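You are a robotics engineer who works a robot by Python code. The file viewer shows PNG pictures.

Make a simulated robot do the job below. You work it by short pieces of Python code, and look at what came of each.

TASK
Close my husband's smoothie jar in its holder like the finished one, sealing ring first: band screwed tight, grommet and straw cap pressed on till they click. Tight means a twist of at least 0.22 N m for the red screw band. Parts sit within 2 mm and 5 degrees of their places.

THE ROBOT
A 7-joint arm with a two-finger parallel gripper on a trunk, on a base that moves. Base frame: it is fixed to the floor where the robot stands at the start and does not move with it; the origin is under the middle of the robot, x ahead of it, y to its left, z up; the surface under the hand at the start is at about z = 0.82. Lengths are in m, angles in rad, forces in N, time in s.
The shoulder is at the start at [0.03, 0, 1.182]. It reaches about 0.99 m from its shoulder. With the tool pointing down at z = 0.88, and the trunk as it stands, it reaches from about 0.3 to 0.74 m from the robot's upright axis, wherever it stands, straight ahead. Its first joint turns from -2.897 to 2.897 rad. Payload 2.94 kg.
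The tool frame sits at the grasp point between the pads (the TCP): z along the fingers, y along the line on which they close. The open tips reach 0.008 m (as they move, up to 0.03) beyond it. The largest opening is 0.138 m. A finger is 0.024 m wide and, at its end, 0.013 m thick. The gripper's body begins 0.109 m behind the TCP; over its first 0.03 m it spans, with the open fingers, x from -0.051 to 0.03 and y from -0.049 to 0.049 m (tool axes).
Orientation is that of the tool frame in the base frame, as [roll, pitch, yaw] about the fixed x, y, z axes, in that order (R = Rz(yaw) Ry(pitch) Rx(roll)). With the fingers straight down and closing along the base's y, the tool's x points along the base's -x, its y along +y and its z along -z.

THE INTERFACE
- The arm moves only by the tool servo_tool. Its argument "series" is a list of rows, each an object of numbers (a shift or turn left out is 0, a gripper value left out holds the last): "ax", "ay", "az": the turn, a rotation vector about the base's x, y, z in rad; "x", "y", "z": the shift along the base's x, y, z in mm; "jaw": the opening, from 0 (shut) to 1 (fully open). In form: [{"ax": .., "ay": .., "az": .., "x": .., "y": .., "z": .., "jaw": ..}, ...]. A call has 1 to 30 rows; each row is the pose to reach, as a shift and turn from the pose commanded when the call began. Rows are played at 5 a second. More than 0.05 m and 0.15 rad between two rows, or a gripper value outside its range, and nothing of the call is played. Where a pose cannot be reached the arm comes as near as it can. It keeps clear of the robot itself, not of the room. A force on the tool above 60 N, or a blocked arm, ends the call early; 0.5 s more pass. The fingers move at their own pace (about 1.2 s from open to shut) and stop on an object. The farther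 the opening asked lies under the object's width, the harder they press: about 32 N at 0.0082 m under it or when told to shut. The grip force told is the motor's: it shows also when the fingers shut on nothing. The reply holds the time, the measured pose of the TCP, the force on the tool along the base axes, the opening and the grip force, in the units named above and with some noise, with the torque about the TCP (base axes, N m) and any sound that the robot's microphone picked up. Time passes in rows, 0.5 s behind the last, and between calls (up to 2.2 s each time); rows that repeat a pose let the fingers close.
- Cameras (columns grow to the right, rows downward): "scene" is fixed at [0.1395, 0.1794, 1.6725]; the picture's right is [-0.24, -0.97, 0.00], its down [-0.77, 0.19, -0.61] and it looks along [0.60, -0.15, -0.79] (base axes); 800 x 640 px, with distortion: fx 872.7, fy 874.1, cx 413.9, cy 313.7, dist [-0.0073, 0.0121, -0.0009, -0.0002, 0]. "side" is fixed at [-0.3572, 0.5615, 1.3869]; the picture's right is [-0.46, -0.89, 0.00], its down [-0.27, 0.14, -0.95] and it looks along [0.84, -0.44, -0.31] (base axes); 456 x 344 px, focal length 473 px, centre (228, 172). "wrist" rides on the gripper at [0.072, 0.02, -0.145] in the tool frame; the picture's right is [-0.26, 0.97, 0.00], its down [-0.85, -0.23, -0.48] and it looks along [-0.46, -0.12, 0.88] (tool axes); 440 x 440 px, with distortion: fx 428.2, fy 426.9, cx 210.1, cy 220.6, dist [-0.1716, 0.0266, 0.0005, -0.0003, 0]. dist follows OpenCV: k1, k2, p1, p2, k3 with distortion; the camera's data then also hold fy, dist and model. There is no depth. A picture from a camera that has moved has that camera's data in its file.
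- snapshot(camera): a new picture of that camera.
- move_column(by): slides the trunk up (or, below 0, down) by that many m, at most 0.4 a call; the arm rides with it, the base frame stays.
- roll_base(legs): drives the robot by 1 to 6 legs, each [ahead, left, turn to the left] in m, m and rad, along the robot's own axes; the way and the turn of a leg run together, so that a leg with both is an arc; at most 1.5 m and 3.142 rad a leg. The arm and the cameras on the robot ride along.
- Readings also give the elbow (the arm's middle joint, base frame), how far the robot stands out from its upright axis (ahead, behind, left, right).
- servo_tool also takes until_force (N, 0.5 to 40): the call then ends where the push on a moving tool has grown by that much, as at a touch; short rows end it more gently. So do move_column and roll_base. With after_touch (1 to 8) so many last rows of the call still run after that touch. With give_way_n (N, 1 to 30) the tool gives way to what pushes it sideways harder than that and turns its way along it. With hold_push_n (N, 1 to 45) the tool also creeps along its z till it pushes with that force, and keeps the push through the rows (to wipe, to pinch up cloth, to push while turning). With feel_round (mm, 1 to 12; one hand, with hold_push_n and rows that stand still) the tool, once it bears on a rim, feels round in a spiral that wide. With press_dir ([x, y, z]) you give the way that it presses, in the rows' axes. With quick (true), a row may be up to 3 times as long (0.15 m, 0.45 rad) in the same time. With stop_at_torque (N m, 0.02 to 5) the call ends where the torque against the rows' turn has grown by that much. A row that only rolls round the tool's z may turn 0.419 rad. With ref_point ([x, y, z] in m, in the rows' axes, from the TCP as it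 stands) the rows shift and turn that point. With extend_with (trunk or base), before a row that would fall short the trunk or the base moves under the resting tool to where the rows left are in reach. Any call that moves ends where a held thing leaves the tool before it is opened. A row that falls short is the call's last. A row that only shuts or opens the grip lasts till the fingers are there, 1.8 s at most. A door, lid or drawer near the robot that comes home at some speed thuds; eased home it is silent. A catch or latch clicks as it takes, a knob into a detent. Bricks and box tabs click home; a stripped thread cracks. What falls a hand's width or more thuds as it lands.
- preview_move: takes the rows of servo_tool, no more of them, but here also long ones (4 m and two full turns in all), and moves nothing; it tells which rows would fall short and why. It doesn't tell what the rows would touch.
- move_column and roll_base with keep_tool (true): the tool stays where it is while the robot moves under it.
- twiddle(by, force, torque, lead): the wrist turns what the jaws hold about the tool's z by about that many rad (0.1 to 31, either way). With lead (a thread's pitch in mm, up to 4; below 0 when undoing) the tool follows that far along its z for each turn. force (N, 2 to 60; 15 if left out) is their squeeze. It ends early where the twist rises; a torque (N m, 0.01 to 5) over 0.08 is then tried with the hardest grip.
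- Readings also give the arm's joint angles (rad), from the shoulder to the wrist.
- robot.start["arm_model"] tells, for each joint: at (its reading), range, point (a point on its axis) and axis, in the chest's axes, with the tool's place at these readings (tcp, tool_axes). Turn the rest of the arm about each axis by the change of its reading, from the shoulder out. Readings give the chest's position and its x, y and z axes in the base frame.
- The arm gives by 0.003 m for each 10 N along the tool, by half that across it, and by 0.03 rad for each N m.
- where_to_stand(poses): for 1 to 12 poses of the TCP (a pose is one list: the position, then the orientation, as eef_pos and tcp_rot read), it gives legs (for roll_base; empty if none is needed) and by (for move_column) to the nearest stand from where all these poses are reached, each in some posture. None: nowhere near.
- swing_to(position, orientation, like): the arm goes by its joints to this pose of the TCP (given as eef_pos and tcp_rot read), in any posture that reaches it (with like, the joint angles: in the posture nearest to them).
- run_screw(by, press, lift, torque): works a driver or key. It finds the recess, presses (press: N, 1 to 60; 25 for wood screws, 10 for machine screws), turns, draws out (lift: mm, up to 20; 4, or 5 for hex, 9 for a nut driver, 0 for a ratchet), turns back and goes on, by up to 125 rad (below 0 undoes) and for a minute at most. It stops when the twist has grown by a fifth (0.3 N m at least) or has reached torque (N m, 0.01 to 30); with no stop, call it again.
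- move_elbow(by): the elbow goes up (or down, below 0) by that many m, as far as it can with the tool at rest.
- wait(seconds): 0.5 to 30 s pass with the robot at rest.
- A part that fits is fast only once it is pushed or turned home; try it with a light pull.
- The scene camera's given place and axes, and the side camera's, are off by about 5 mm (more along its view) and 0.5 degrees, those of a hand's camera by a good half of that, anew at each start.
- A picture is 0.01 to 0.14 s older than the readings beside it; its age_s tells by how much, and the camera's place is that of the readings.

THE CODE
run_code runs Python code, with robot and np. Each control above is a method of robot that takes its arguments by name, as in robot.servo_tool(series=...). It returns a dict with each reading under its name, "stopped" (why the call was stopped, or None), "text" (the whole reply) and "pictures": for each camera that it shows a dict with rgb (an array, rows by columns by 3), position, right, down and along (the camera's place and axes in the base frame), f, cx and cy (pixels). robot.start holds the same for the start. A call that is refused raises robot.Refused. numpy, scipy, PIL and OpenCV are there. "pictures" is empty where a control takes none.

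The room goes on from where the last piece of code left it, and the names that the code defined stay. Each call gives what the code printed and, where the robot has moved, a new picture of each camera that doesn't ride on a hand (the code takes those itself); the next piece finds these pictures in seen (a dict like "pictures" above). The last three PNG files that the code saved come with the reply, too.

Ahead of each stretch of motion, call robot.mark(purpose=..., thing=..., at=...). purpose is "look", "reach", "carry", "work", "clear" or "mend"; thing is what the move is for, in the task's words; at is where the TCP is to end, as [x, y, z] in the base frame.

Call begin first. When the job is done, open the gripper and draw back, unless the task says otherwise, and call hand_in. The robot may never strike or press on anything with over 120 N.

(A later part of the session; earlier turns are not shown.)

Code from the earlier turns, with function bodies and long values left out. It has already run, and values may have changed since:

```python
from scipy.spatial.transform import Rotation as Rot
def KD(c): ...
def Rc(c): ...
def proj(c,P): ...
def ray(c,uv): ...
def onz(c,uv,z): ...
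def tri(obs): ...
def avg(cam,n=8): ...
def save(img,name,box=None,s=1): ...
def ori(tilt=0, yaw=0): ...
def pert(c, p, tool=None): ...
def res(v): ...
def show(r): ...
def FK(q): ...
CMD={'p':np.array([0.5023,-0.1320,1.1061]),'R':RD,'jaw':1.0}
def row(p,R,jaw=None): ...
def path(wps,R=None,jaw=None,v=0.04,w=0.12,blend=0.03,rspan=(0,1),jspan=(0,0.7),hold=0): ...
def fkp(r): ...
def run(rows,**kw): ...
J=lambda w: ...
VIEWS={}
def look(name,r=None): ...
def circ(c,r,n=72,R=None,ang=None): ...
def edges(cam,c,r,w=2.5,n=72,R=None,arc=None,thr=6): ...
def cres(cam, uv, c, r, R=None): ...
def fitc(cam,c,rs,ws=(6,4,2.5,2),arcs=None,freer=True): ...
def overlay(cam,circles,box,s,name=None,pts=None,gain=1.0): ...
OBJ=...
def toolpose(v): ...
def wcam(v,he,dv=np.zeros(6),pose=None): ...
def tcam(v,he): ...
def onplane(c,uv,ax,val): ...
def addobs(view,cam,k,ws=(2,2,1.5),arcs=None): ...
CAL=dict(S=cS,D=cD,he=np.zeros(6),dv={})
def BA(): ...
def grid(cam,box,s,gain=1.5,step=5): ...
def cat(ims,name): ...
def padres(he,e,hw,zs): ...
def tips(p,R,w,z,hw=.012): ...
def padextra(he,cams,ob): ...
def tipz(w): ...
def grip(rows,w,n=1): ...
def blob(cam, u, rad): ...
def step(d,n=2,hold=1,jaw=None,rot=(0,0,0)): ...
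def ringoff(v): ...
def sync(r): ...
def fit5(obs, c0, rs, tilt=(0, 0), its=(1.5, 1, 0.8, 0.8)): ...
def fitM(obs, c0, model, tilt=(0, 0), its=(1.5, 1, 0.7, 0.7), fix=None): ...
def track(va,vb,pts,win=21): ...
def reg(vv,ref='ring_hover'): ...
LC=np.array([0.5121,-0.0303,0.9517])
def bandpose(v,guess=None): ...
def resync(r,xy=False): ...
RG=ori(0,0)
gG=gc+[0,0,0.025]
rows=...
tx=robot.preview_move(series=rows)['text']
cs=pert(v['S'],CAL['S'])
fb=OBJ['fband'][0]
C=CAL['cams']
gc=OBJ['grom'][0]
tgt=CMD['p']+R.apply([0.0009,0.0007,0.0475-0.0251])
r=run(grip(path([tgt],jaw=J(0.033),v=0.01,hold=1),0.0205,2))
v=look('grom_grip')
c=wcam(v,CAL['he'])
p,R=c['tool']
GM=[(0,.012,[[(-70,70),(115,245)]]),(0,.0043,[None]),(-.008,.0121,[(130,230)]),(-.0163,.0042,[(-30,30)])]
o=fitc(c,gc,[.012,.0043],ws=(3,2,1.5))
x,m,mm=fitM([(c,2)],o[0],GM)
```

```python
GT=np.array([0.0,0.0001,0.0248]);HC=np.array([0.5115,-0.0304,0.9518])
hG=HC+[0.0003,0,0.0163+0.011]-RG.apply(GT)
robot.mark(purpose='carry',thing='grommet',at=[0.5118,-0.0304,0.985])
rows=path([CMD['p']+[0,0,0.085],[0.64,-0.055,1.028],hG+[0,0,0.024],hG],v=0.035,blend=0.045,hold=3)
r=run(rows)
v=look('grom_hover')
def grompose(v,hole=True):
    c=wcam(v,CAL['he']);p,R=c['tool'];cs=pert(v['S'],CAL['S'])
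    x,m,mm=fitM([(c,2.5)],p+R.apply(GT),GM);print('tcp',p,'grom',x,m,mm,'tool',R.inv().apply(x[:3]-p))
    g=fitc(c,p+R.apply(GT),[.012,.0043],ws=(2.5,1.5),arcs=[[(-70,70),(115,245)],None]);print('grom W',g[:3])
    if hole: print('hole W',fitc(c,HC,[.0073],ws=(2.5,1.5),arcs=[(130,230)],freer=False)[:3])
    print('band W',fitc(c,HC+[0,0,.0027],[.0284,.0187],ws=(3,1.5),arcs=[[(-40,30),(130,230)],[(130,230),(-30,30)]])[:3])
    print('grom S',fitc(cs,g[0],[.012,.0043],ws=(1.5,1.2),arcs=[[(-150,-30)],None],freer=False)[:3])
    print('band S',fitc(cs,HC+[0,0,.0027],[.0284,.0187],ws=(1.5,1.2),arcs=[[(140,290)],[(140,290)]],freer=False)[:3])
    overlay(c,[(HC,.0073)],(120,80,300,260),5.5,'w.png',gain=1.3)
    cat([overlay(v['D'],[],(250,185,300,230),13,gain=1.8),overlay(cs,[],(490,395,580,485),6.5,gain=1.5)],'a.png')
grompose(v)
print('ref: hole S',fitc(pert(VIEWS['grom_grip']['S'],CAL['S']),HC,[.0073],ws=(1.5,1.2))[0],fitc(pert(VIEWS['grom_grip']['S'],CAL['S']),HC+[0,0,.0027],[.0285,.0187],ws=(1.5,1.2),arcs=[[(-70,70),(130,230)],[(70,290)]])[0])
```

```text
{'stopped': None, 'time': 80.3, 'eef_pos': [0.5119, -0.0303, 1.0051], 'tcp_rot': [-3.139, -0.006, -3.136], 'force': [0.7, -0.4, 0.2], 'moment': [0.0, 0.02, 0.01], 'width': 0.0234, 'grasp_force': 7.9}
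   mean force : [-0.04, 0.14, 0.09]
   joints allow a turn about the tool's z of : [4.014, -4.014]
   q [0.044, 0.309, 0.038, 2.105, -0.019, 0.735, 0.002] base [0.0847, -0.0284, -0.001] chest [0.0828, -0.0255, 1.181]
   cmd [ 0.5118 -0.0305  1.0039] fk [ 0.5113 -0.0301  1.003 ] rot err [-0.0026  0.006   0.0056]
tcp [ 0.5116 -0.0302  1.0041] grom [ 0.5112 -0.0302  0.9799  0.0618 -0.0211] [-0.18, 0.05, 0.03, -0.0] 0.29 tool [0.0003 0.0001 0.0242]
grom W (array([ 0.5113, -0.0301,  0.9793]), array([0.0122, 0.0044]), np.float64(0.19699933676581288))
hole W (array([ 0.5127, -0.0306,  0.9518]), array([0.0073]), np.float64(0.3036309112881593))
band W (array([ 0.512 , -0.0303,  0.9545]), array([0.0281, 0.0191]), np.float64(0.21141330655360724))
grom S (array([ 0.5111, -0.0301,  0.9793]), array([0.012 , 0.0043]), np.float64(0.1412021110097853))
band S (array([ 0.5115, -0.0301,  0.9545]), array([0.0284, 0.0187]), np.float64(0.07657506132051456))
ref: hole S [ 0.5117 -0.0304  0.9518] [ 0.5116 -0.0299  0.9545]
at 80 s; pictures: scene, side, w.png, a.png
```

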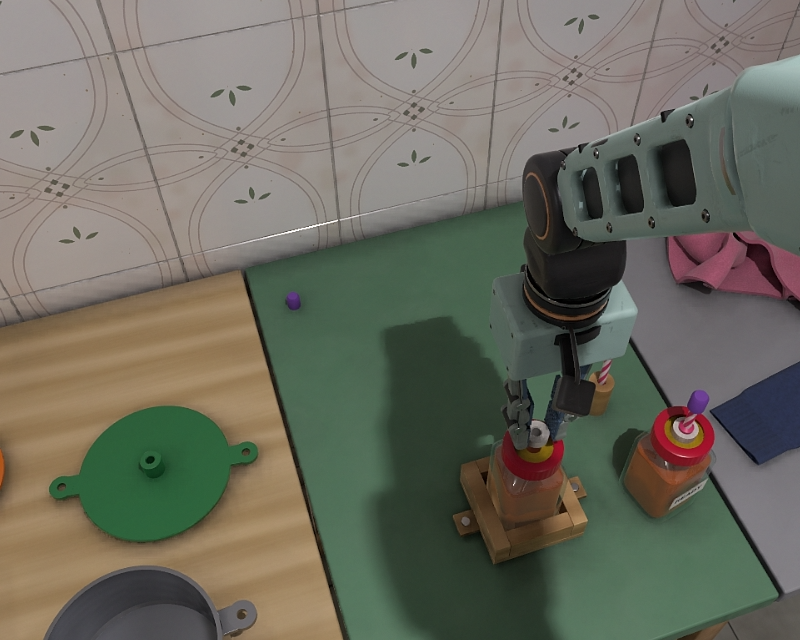

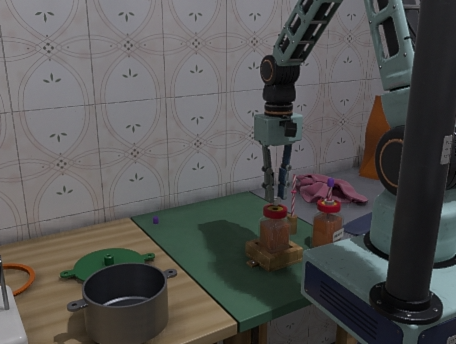

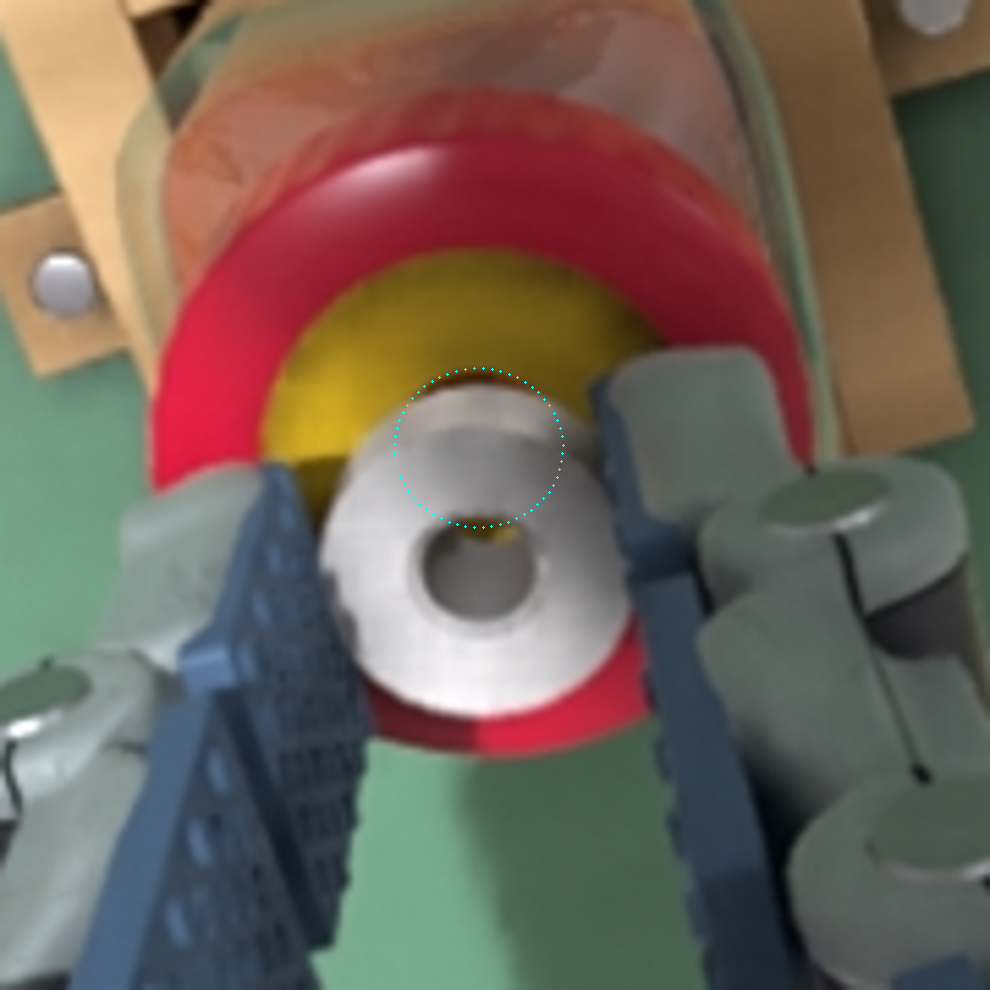

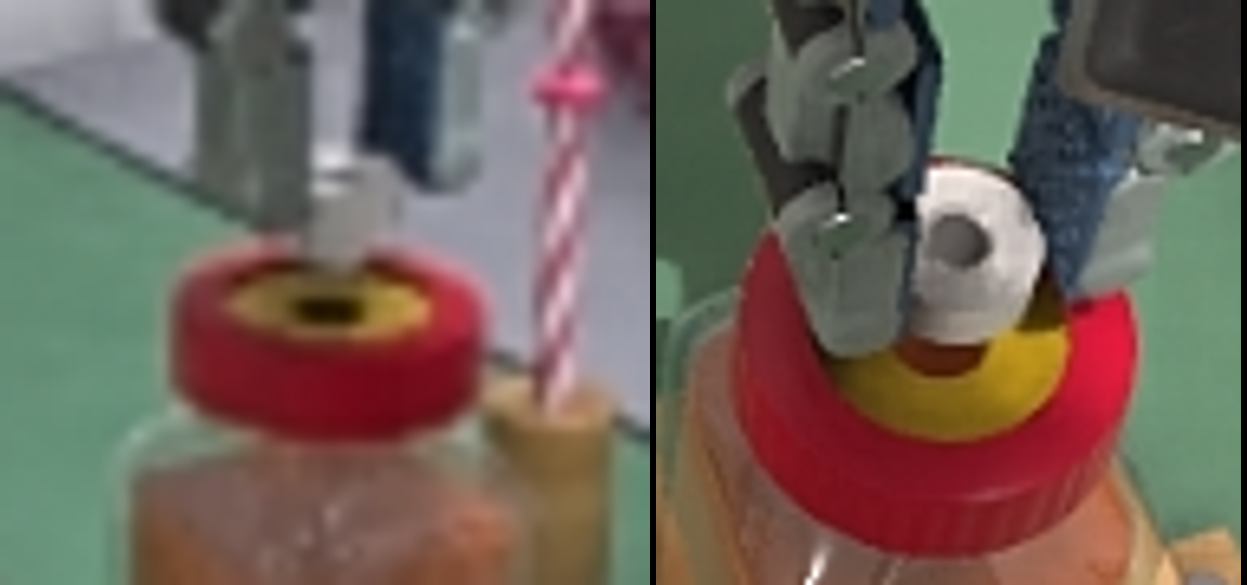

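```python
gtop=CMD['p']+CMD['R'].apply(GT)+[0.00065,-0.0006,-0.009]
RG2=Rot.from_rotvec([-0.05,0.01,0])*CMD['R']
r=run(path([gtop-RG2.apply(GT)],R=RG2,v=0.005,hold=2))
v=look('grom_hover2');grompose(v,False)
```

```text
{'stopped': None, 'time': 81.6, 'eef_pos': [0.513, -0.0304, 0.9953], 'tcp_rot': [-3.09, -0.01, -3.135], 'force': [0.3, 0.6, 0.1], 'moment': [0.01, -0.03, -0.01], 'width': 0.0234, 'grasp_force': 7.7}
   mean force : [-0.06, -0.11, -0.12]
   joints allow a turn about the tool's z of : [4.014, -4.014]
   q [-0.007, 0.33, 0.019, 2.105, -0.086, 0.719, 0.08] base [0.0847, -0.0284, -0.001] chest [0.0829, -0.0255, 1.181]
   cmd [ 0.5127 -0.0299  0.9949] fk [ 0.5126 -0.0298  0.9949] rot err [-0.0016 -0.      0.0069]
tcp [ 0.5128 -0.0301  0.9951] grom [ 0.5127 -0.0314  0.97    0.0246 -0.0157] [0.25, -0.03, 0.02, 0.1] 0.34 tool [-0.0001 -0.      0.0252]
grom W (array([ 0.5126, -0.0313,  0.9703]), array([0.012 , 0.0044]), np.float64(0.3424861745602546))
band W (array([ 0.5118, -0.0299,  0.9545]), array([0.028 , 0.0191]), np.float64(0.1927037211445419))
grom S (array([ 0.5126, -0.0316,  0.9703]), array([0.012 , 0.0043]), np.float64(0.12704528992304387))
band S (array([ 0.5115, -0.03  ,  0.9545]), array([0.0284, 0.0187]), np.float64(0.10403037199902133))
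at 82 s; pictures: scene, side, w.png, a.png
```

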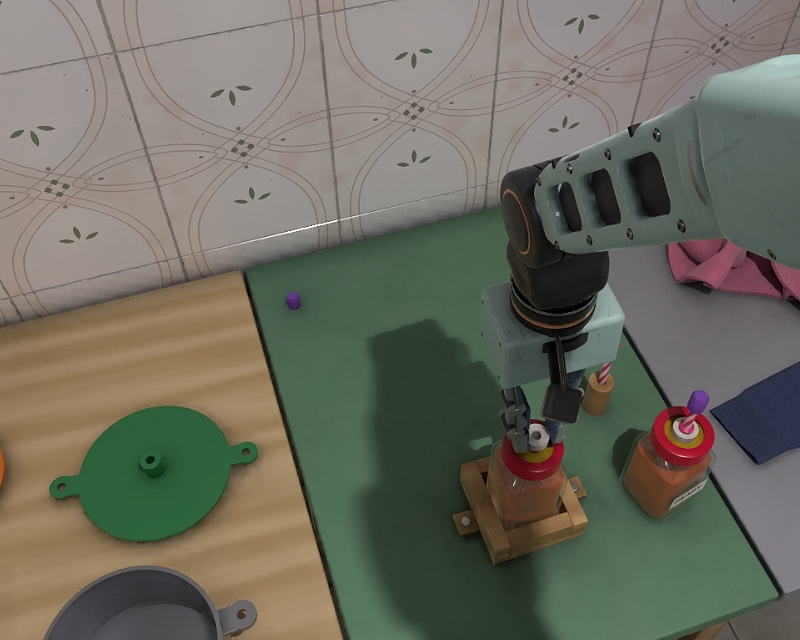

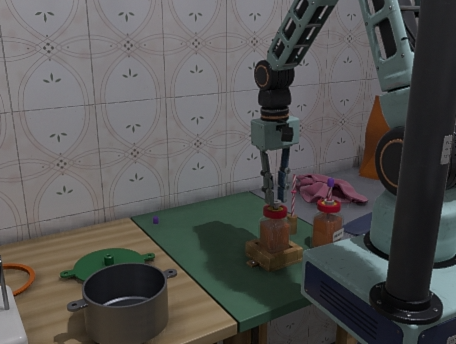

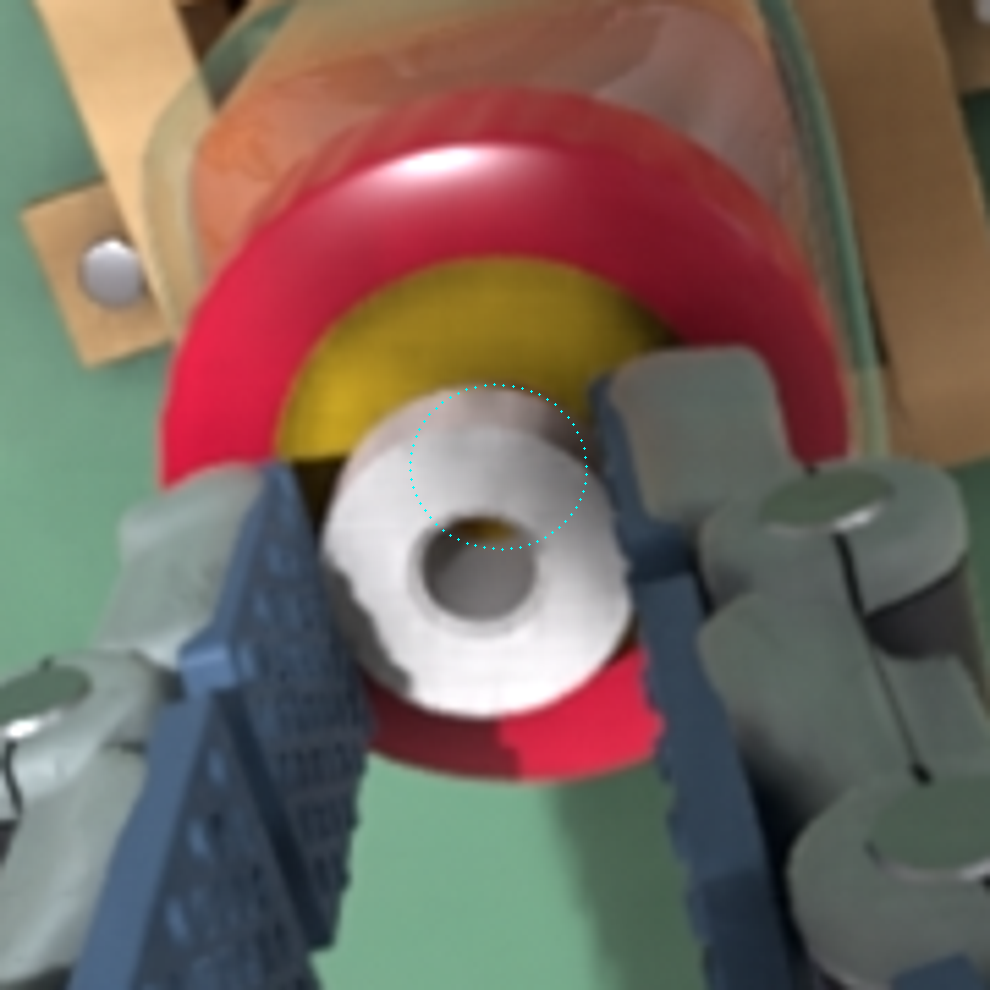

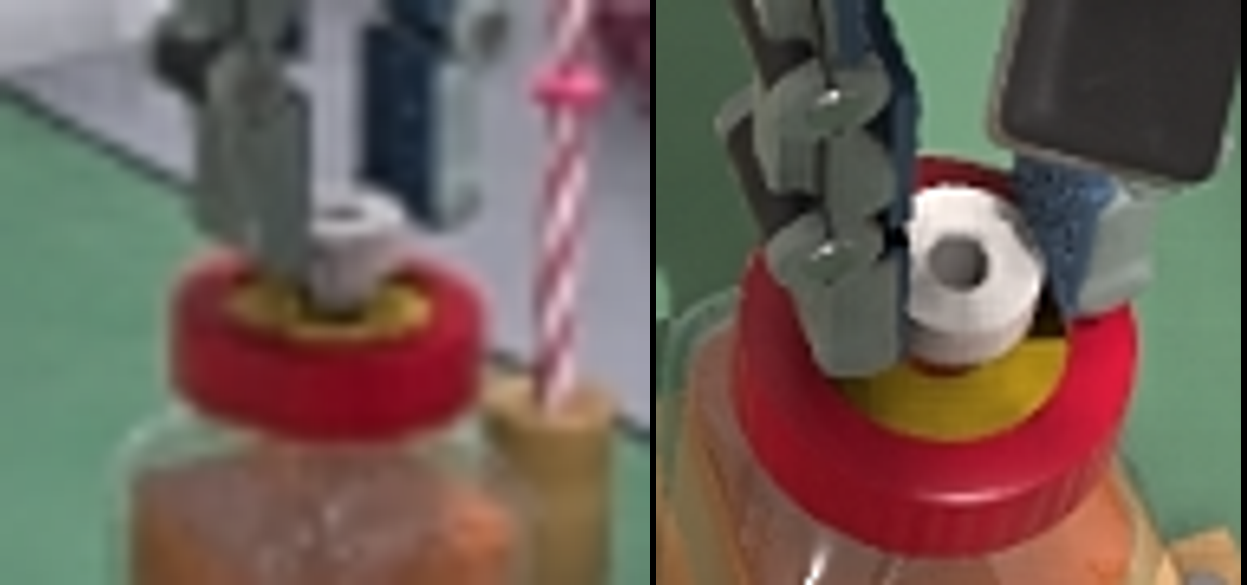

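```python
rows=[dict(x=-0.9,y=0.75,z=-z) for z in(0.2,0.5,1.0,1.7,2.5,3.3,4.2,5.1,6,7,8,9,10,11)]
r=run(rows,until_force=3)
if r['stopped']: CMD['p'][2]=(fkp(r)[0][2]+r['eef_pos'][2])/2-0.0003
v=look('grom_in');grompose(v,False)
```

```text
{'stopped': "stopped in row 14: the force on the tool changed by as much as was asked; the commanded pose now lies on the row's line, as far along as the tool got", 'time': 85.2, 'eef_pos': [0.511, -0.0285, 0.9876], 'tcp_rot': [-3.093, -0.012, -3.134], 'force': [-0.2, -0.2, -2.6], 'moment': [0.02, -0.02, 0.0], 'width': 0.0234, 'grasp_force': 7.5}
   joints allow a turn about the tool's z of : [4.014, -4.014]
   heard : snap
   stopped in row 14 : the force on the tool changed by as much as was asked; the commanded pose now lies on the row's line, as far along as the tool got
   q [-0.009, 0.349, 0.017, 2.115, -0.087, 0.691, 0.086] base [0.0847, -0.0284, -0.001] chest [0.0829, -0.0256, 1.181]
   cmd [ 0.5118 -0.0291  0.9839] fk [ 0.5114 -0.0296  0.9848] rot err [0.0014 0.002  0.0078]
tcp [ 0.5112 -0.0291  0.9862] grom [ 0.5109 -0.0303  0.9614  0.0021 -0.0127] [0.35, -0.13, -0.04, 0.0] 0.32 tool [-0.      0.      0.0248]
grom W (array([ 0.5109, -0.0302,  0.9614]), array([0.012 , 0.0044]), np.float64(0.37851533487854855))
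band W (array([ 0.5116, -0.03  ,  0.9545]), array([0.0281, 0.0191]), np.float64(0.17892618053382253))
grom S (array([ 0.5109, -0.03  ,  0.9614]), array([0.012 , 0.0043]), np.float64(0.22602157509687615))
band S (array([ 0.5115, -0.0302,  0.9545]), array([0.0284, 0.0187]), np.float64(0.10398929364131497))
at 85 s; pictures: scene, side, w.png, a.png
```

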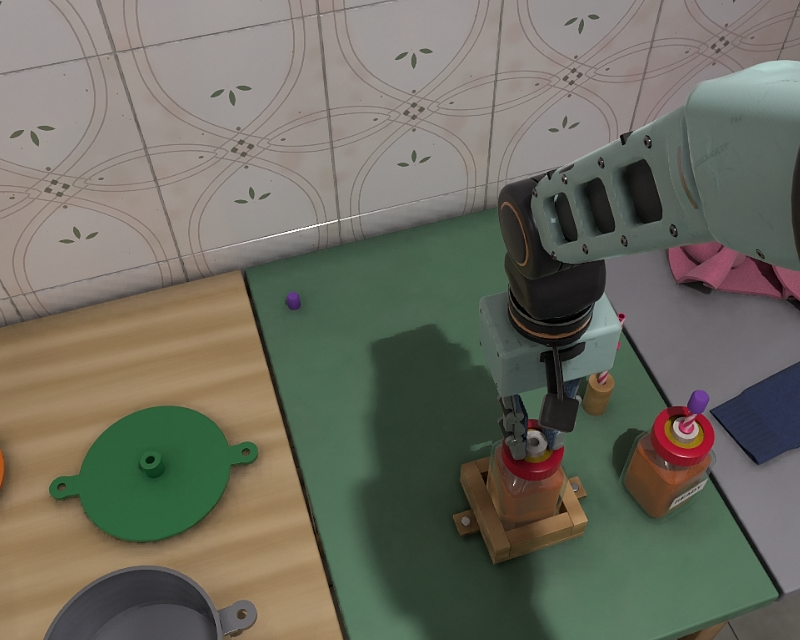

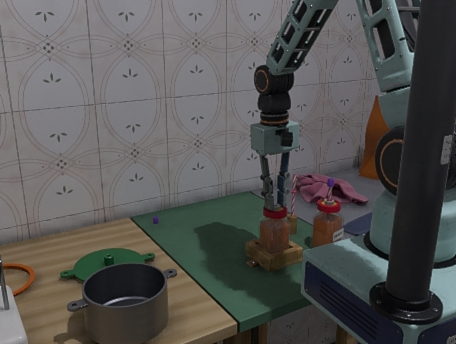

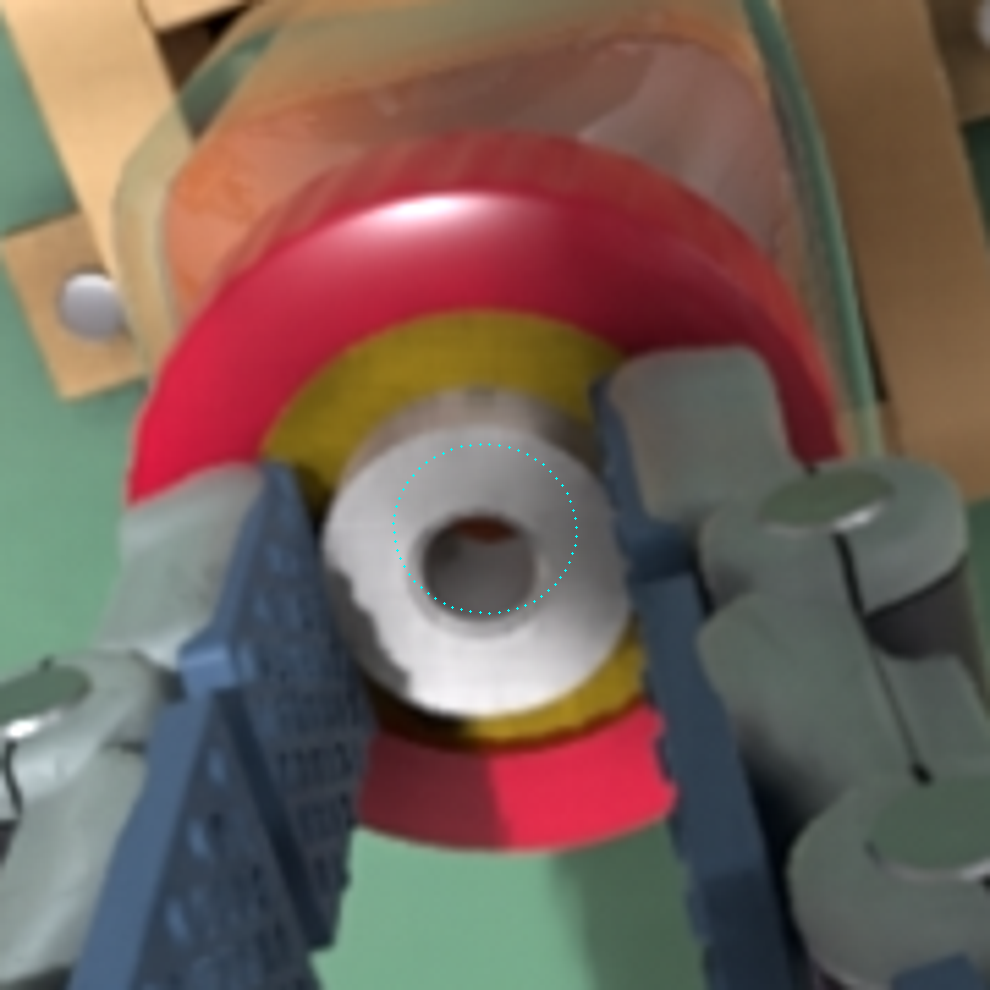

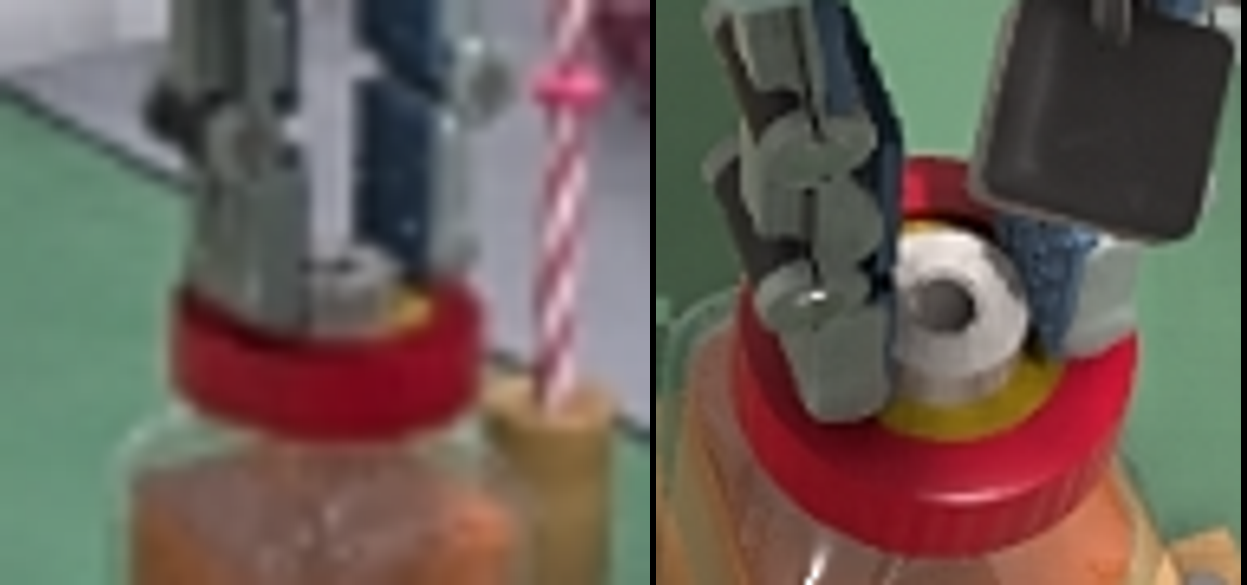

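```python
robot.mark(purpose='work',thing='grommet',at=[0.5116,-0.0292,0.985])
r=run([dict(z=-1.2),dict(z=-2.4),dict(z=-2.9),dict(z=-2.9)])
r=run([dict(z=1.5),dict(z=3.0),dict(z=3.0)])
v=look('grom_pull');grompose(v,False)
```

```text
{'stopped': None, 'time': 86.0, 'eef_pos': [0.511, -0.0285, 0.9876], 'tcp_rot': [-3.093, -0.01, -3.134], 'force': [-0.7, 0.1, 4.9], 'moment': [0.05, 0.04, -0.03], 'width': 0.0234, 'grasp_force': 7.6}
   joints allow a turn about the tool's z of : [4.014, -4.014]
   q [-0.009, 0.351, 0.017, 2.114, -0.087, 0.689, 0.087] base [0.0847, -0.0284, -0.001] chest [0.0824, -0.0255, 1.1811]
   cmd [ 0.5118 -0.0291  0.983 ] fk [ 0.5115 -0.0295  0.9843] rot err [0.0014 0.     0.0078]
{'stopped': None, 'time': 86.7, 'eef_pos': [0.511, -0.0285, 0.9876], 'tcp_rot': [-3.093, -0.012, -3.134], 'force': [-0.3, -0.5, 0.8], 'moment': [0.0, 0.0, 0.01], 'width': 0.0234, 'grasp_force': 7.3}
   joints allow a turn about the tool's z of : [4.014, -4.014]
   q [-0.009, 0.349, 0.017, 2.114, -0.087, 0.691, 0.086] base [0.0848, -0.0284, -0.001] chest [0.0828, -0.0256, 1.1809]
   cmd [ 0.5118 -0.0291  0.986 ] fk [ 0.5118 -0.0296  0.9849] rot err [0.0014 0.002  0.0078]
tcp [ 0.5114 -0.0291  0.9863] grom [ 0.5112 -0.0303  0.9614  0.0063 -0.0146] [0.32, -0.11, -0.04, 0.0] 0.32 tool [-0.      0.      0.0248]
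grom W (array([ 0.5111, -0.0302,  0.9615]), array([0.012 , 0.0044]), np.float64(0.3604185773047104))
band W (array([ 0.5118, -0.03  ,  0.9545]), array([0.0282, 0.0191]), np.float64(0.2064157804974433))
grom S (array([ 0.5109, -0.03  ,  0.9615]), array([0.012 , 0.0043]), np.float64(0.2405785544825182))
band S (array([ 0.5115, -0.0302,  0.9545]), array([0.0284, 0.0187]), np.float64(0.11909443324873689))
at 87 s; pictures: scene, side, w.png, a.png
```

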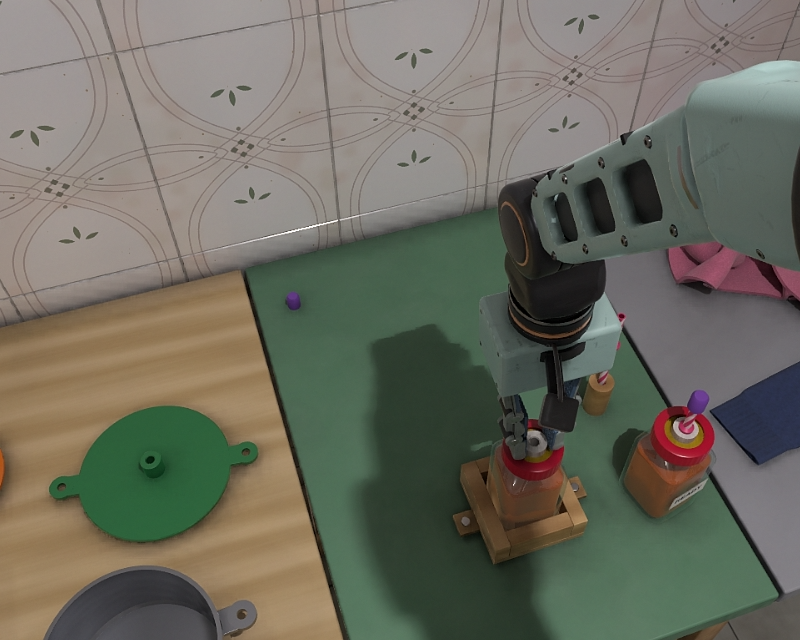

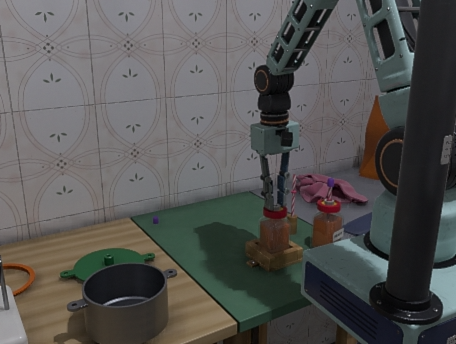

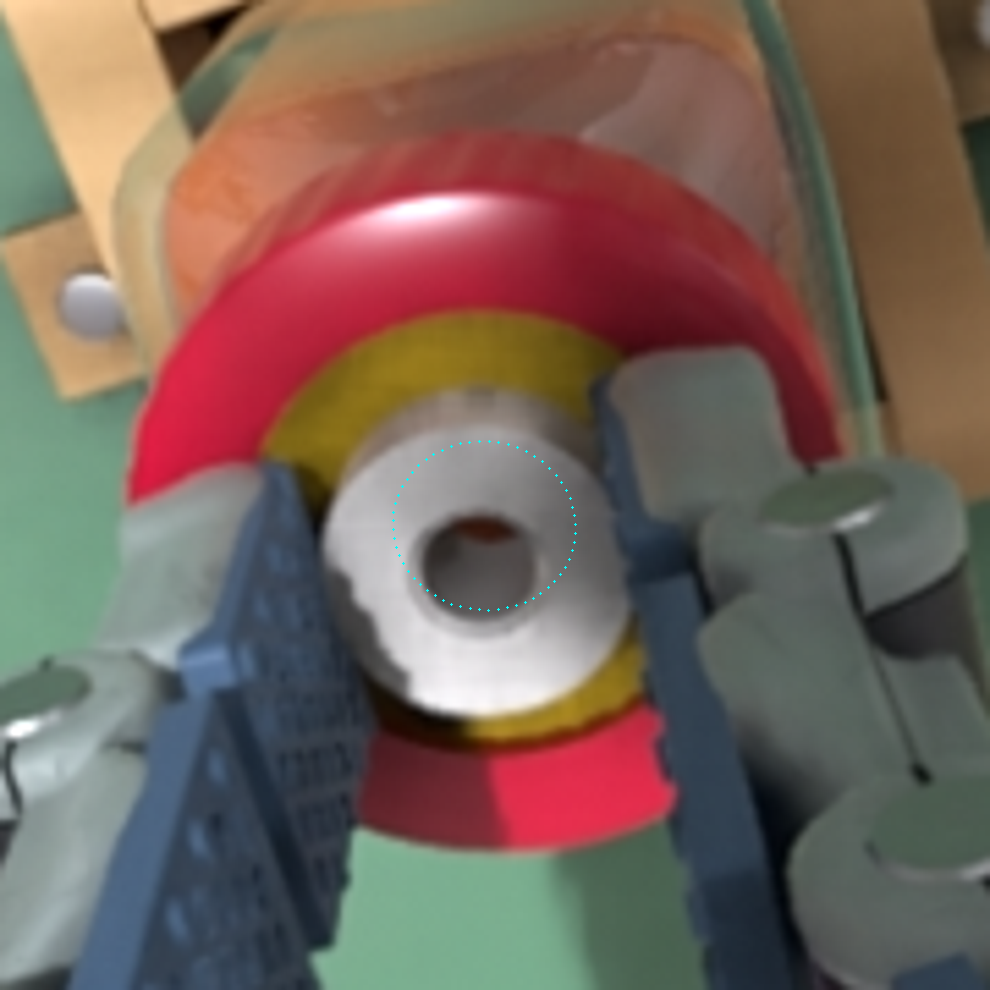

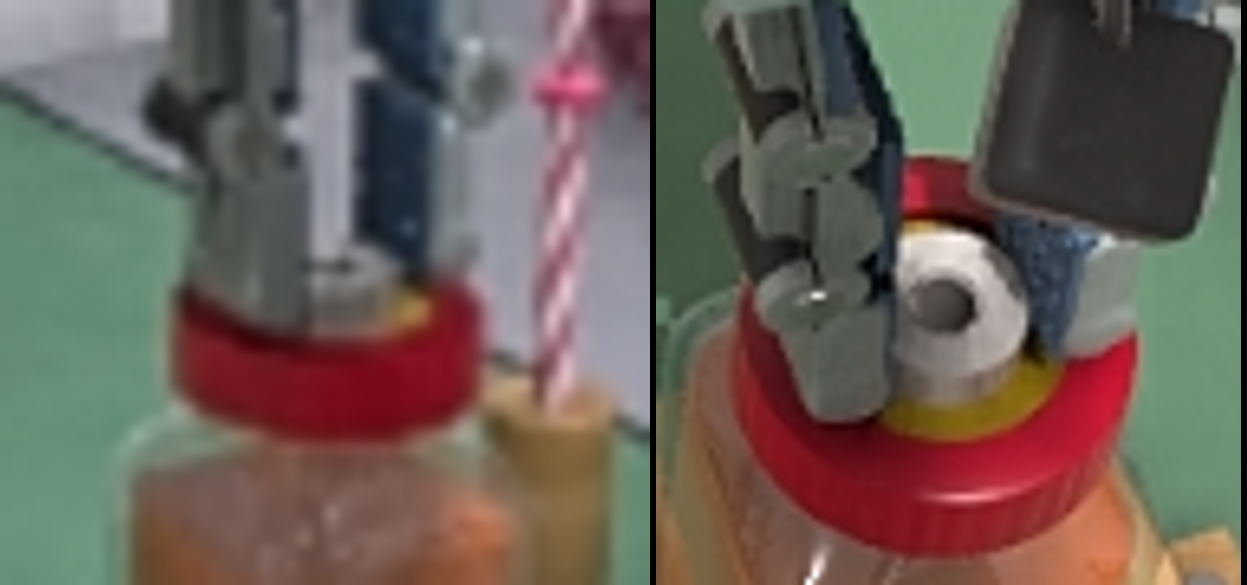

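```python
robot.mark(purpose='clear',thing='grommet',at=[0.5118,-0.0291,0.986])
r=run([dict(jaw=J(0.034))])
v=look('grom_rel')
st=OBJ['strawtop'][0];RS=Rot.from_rotvec([0.001,-0.002,0])*ori(0,0)
robot.mark(purpose='reach',thing='straw',at=[0.6106,-0.154,0.992])
rows=path([CMD['p']+[0,0,0.062],st+[0,0,0.062],st+[0,0,0.042]],R=RS,jaw=J(0.03),v=0.03,blend=0.035,rspan=(0.15,0.8),jspan=(0.3,0.35),hold=2)
r=run(rows)
v=look('straw_pre');c=wcam(v,CAL['he']);print(c['tool'][0]);cs=pert(v['S'],CAL['S'])
o=fitc(c,st,[.0038],ws=(4,2.5,2),arcs=[[(-95,95)]]);print(o[:3])
overlay(c,[(st,.0038),(OBJ['strawbead'][0],.007)],(140,70,290,240),6,'w.png',gain=1.4)
for z in(0.9595,0.960,0.9605,0.961): print(z,fitc(cs,[.5117,-.0304,z],[.012,.0043],ws=(1.5,1.2),arcs=[[(-100,100)],None])[:3])
overlay(cs,[],(490,380,730,500),5,'a.png',gain=1.4)
overlay(v['D'],[],(250,150,350,245),10,'b.png',gain=1.6)
```

```text
{'stopped': None, 'time': 87.5, 'eef_pos': [0.5113, -0.0286, 0.9876], 'tcp_rot': [-3.093, -0.012, -3.134], 'force': [0.4, -0.5, 0.2], 'moment': [0.01, 0.0, 0.01], 'width': 0.0344, 'grasp_force': 0.0}
   mean force : [-0.25, -0.04, 0.32]
   joints allow a turn about the tool's z of : [4.014, -4.014]
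   q [-0.009, 0.349, 0.017, 2.114, -0.087, 0.691, 0.086] base [0.0847, -0.0284, -0.001] chest [0.0828, -0.0255, 1.181]
   cmd [ 0.5118 -0.0291  0.986 ] fk [ 0.5118 -0.0295  0.985 ] rot err [0.0014 0.002  0.0078]
{'stopped': None, 'time': 90.2, 'eef_pos': [0.6106, -0.1527, 1.0307], 'tcp_rot': [-3.139, 0.0, -3.133], 'force': [-0.3, 1.3, 0.4], 'moment': [0.0, 0.0, 0.01], 'width': 0.0296, 'grasp_force': 0.0}
   mean force : [-0.19, -0.22, 0.18]
   joints allow a turn about the tool's z of : [4.014, -3.491]
   q [0.232, 0.52, -0.024, 1.667, 0.01, 0.955, -0.267] base [0.0847, -0.0284, -0.001] chest [0.0828, -0.0255, 1.181]
   cmd [ 0.6106 -0.154   1.03  ] fk [ 0.6105 -0.1537  1.0302] rot err [-0.0036  0.002   0.0086]
[ 0.6105 -0.1532  1.0304]
(array([ 0.61  , -0.1537,  0.988 ]), array([0.0027]), np.float64(0.019323506533005252))
0.9595 (array([ 0.512 , -0.0305,  0.9595]), array([0.0123, 0.0045]), np.float64(0.10981623856661057))
0.96 (array([ 0.5117, -0.0304,  0.96  ]), array([0.0123, 0.0045]), np.float64(0.11479170701457954))
0.9605 (array([ 0.5114, -0.0303,  0.9605]), array([0.0123, 0.0045]), np.float64(0.1139288879847489))
0.961 (array([ 0.5112, -0.0301,  0.961 ]), array([0.0123, 0.0045]), np.float64(0.11115036548996582))
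at 90 s; pictures: scene, side, w.png, a.png, b.png
```

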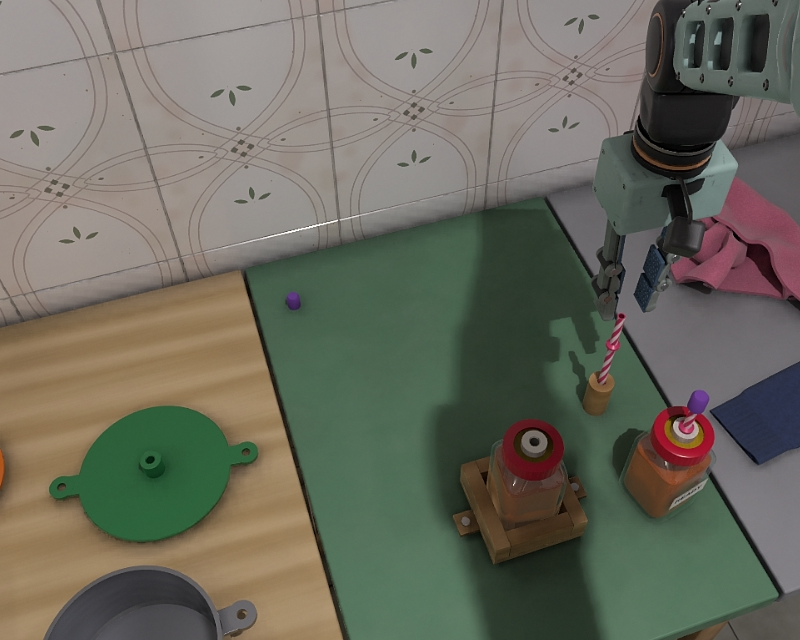

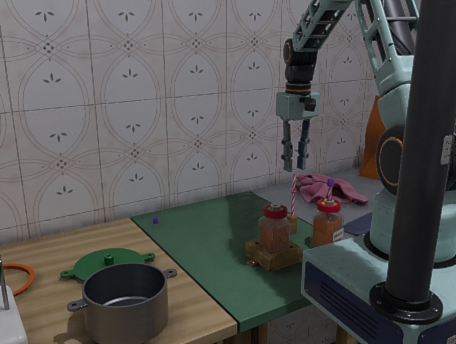

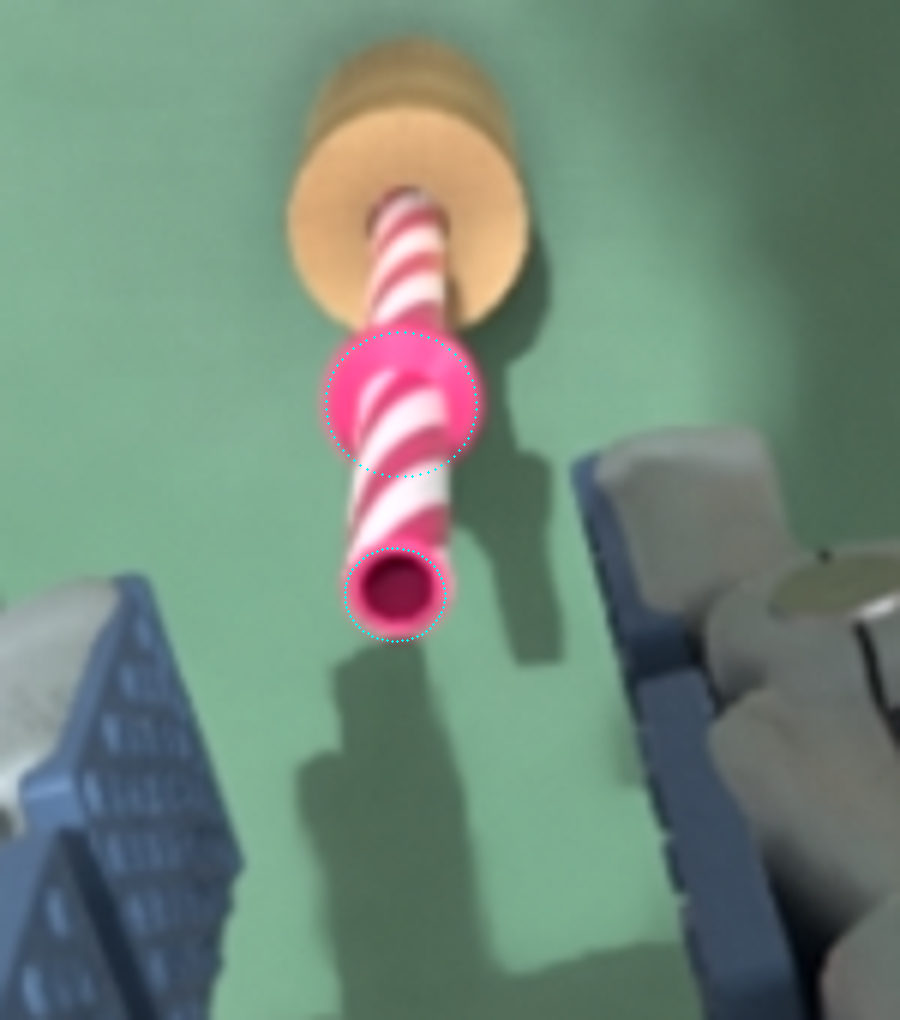

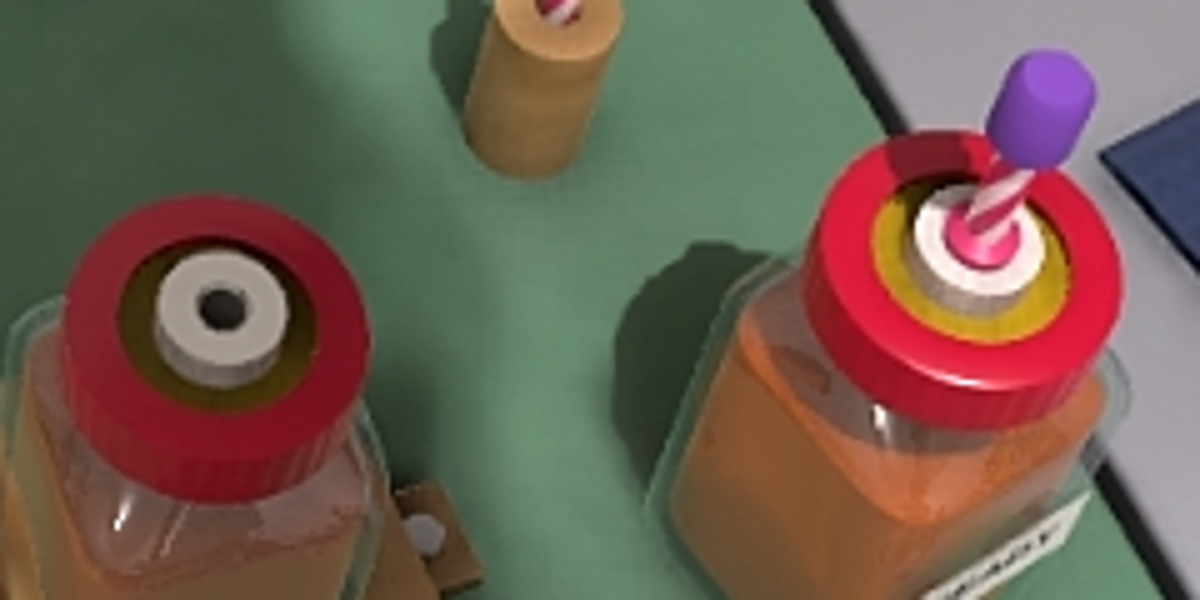

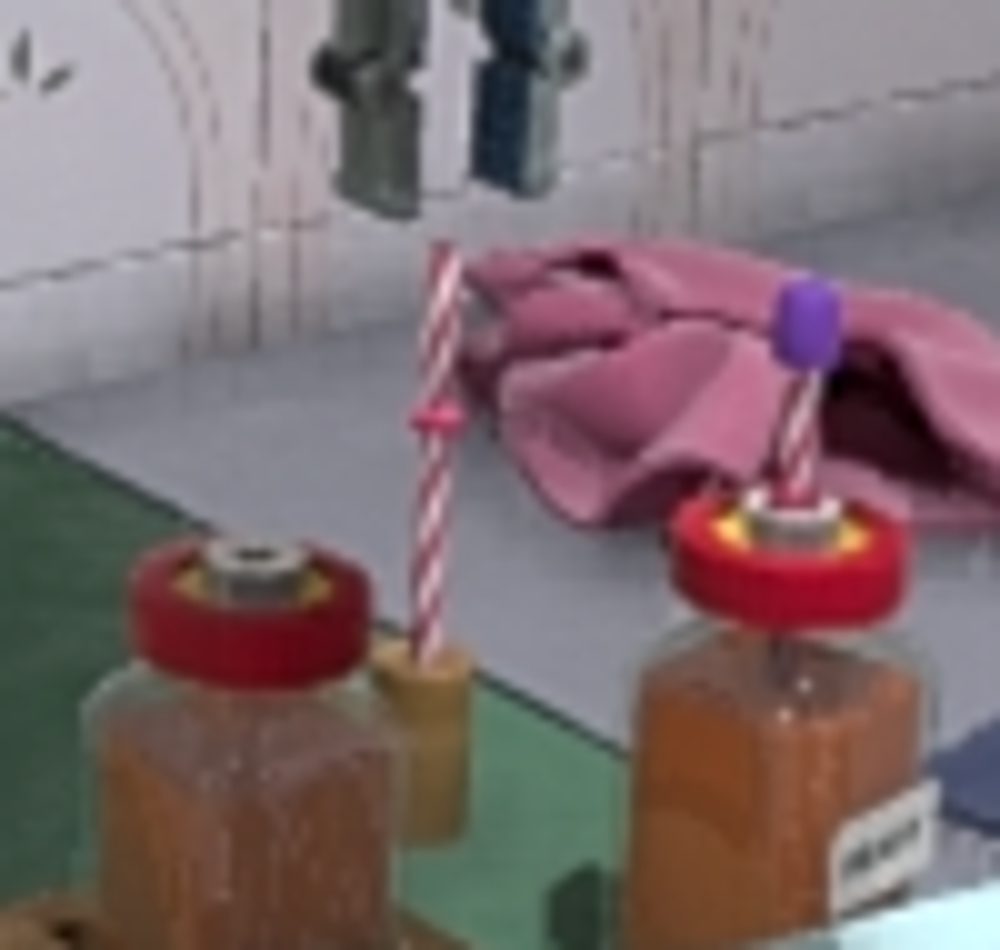

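```python
RS=Rot.from_rotvec([0.0026,-0.001,0])*ori(0,0)
r=run(grip(path([[0.6102,-0.1542,0.993]],R=RS,jaw=J(0.018),v=0.014,hold=1),0.004,2))
v=look('straw_grip');c=wcam(v,CAL['he']);p,R=c['tool'];print(p)
o=fitc(c,OBJ['strawbead'][0],[.0073],ws=(3,2,1.5),arcs=[[(100,260)]]);print(o[:3],R.inv().apply(o[0]-p))
overlay(c,[(st,.004),(OBJ['strawbead'][0],.0073)],(130,70,300,260),5,'w.png',gain=1.4)
overlay(v['D'],[],(260,150,330,245),9,'b.png',gain=1.6)
```

```text
{'stopped': None, 'time': 92.5, 'eef_pos': [0.6097, -0.1547, 0.9925], 'tcp_rot': [3.136, 0.002, -3.134], 'force': [-0.5, -0.2, -0.2], 'moment': [-0.02, 0.0, -0.02], 'width': 0.0082, 'grasp_force': 25.8}
   mean force : [0.15, -0.08, -0.07]
   joints allow a turn about the tool's z of : [4.014, -3.491]
   q [0.243, 0.576, -0.019, 1.698, 0.021, 0.867, -0.281] base [0.0847, -0.0284, -0.001] chest [0.0828, -0.0255, 1.181]
   cmd [ 0.6102 -0.1542  0.993 ] fk [ 0.6104 -0.1549  0.9921] rot err [ 0.003  -0.001   0.0076]
[ 0.61   -0.1548  0.9923]
(array([ 0.6094, -0.1545,  0.9398]), array([0.0068]), np.float64(0.11371694749372718)) [ 0.0007 -0.      0.0526]
at 93 s; pictures: scene, side, w.png, b.png
```

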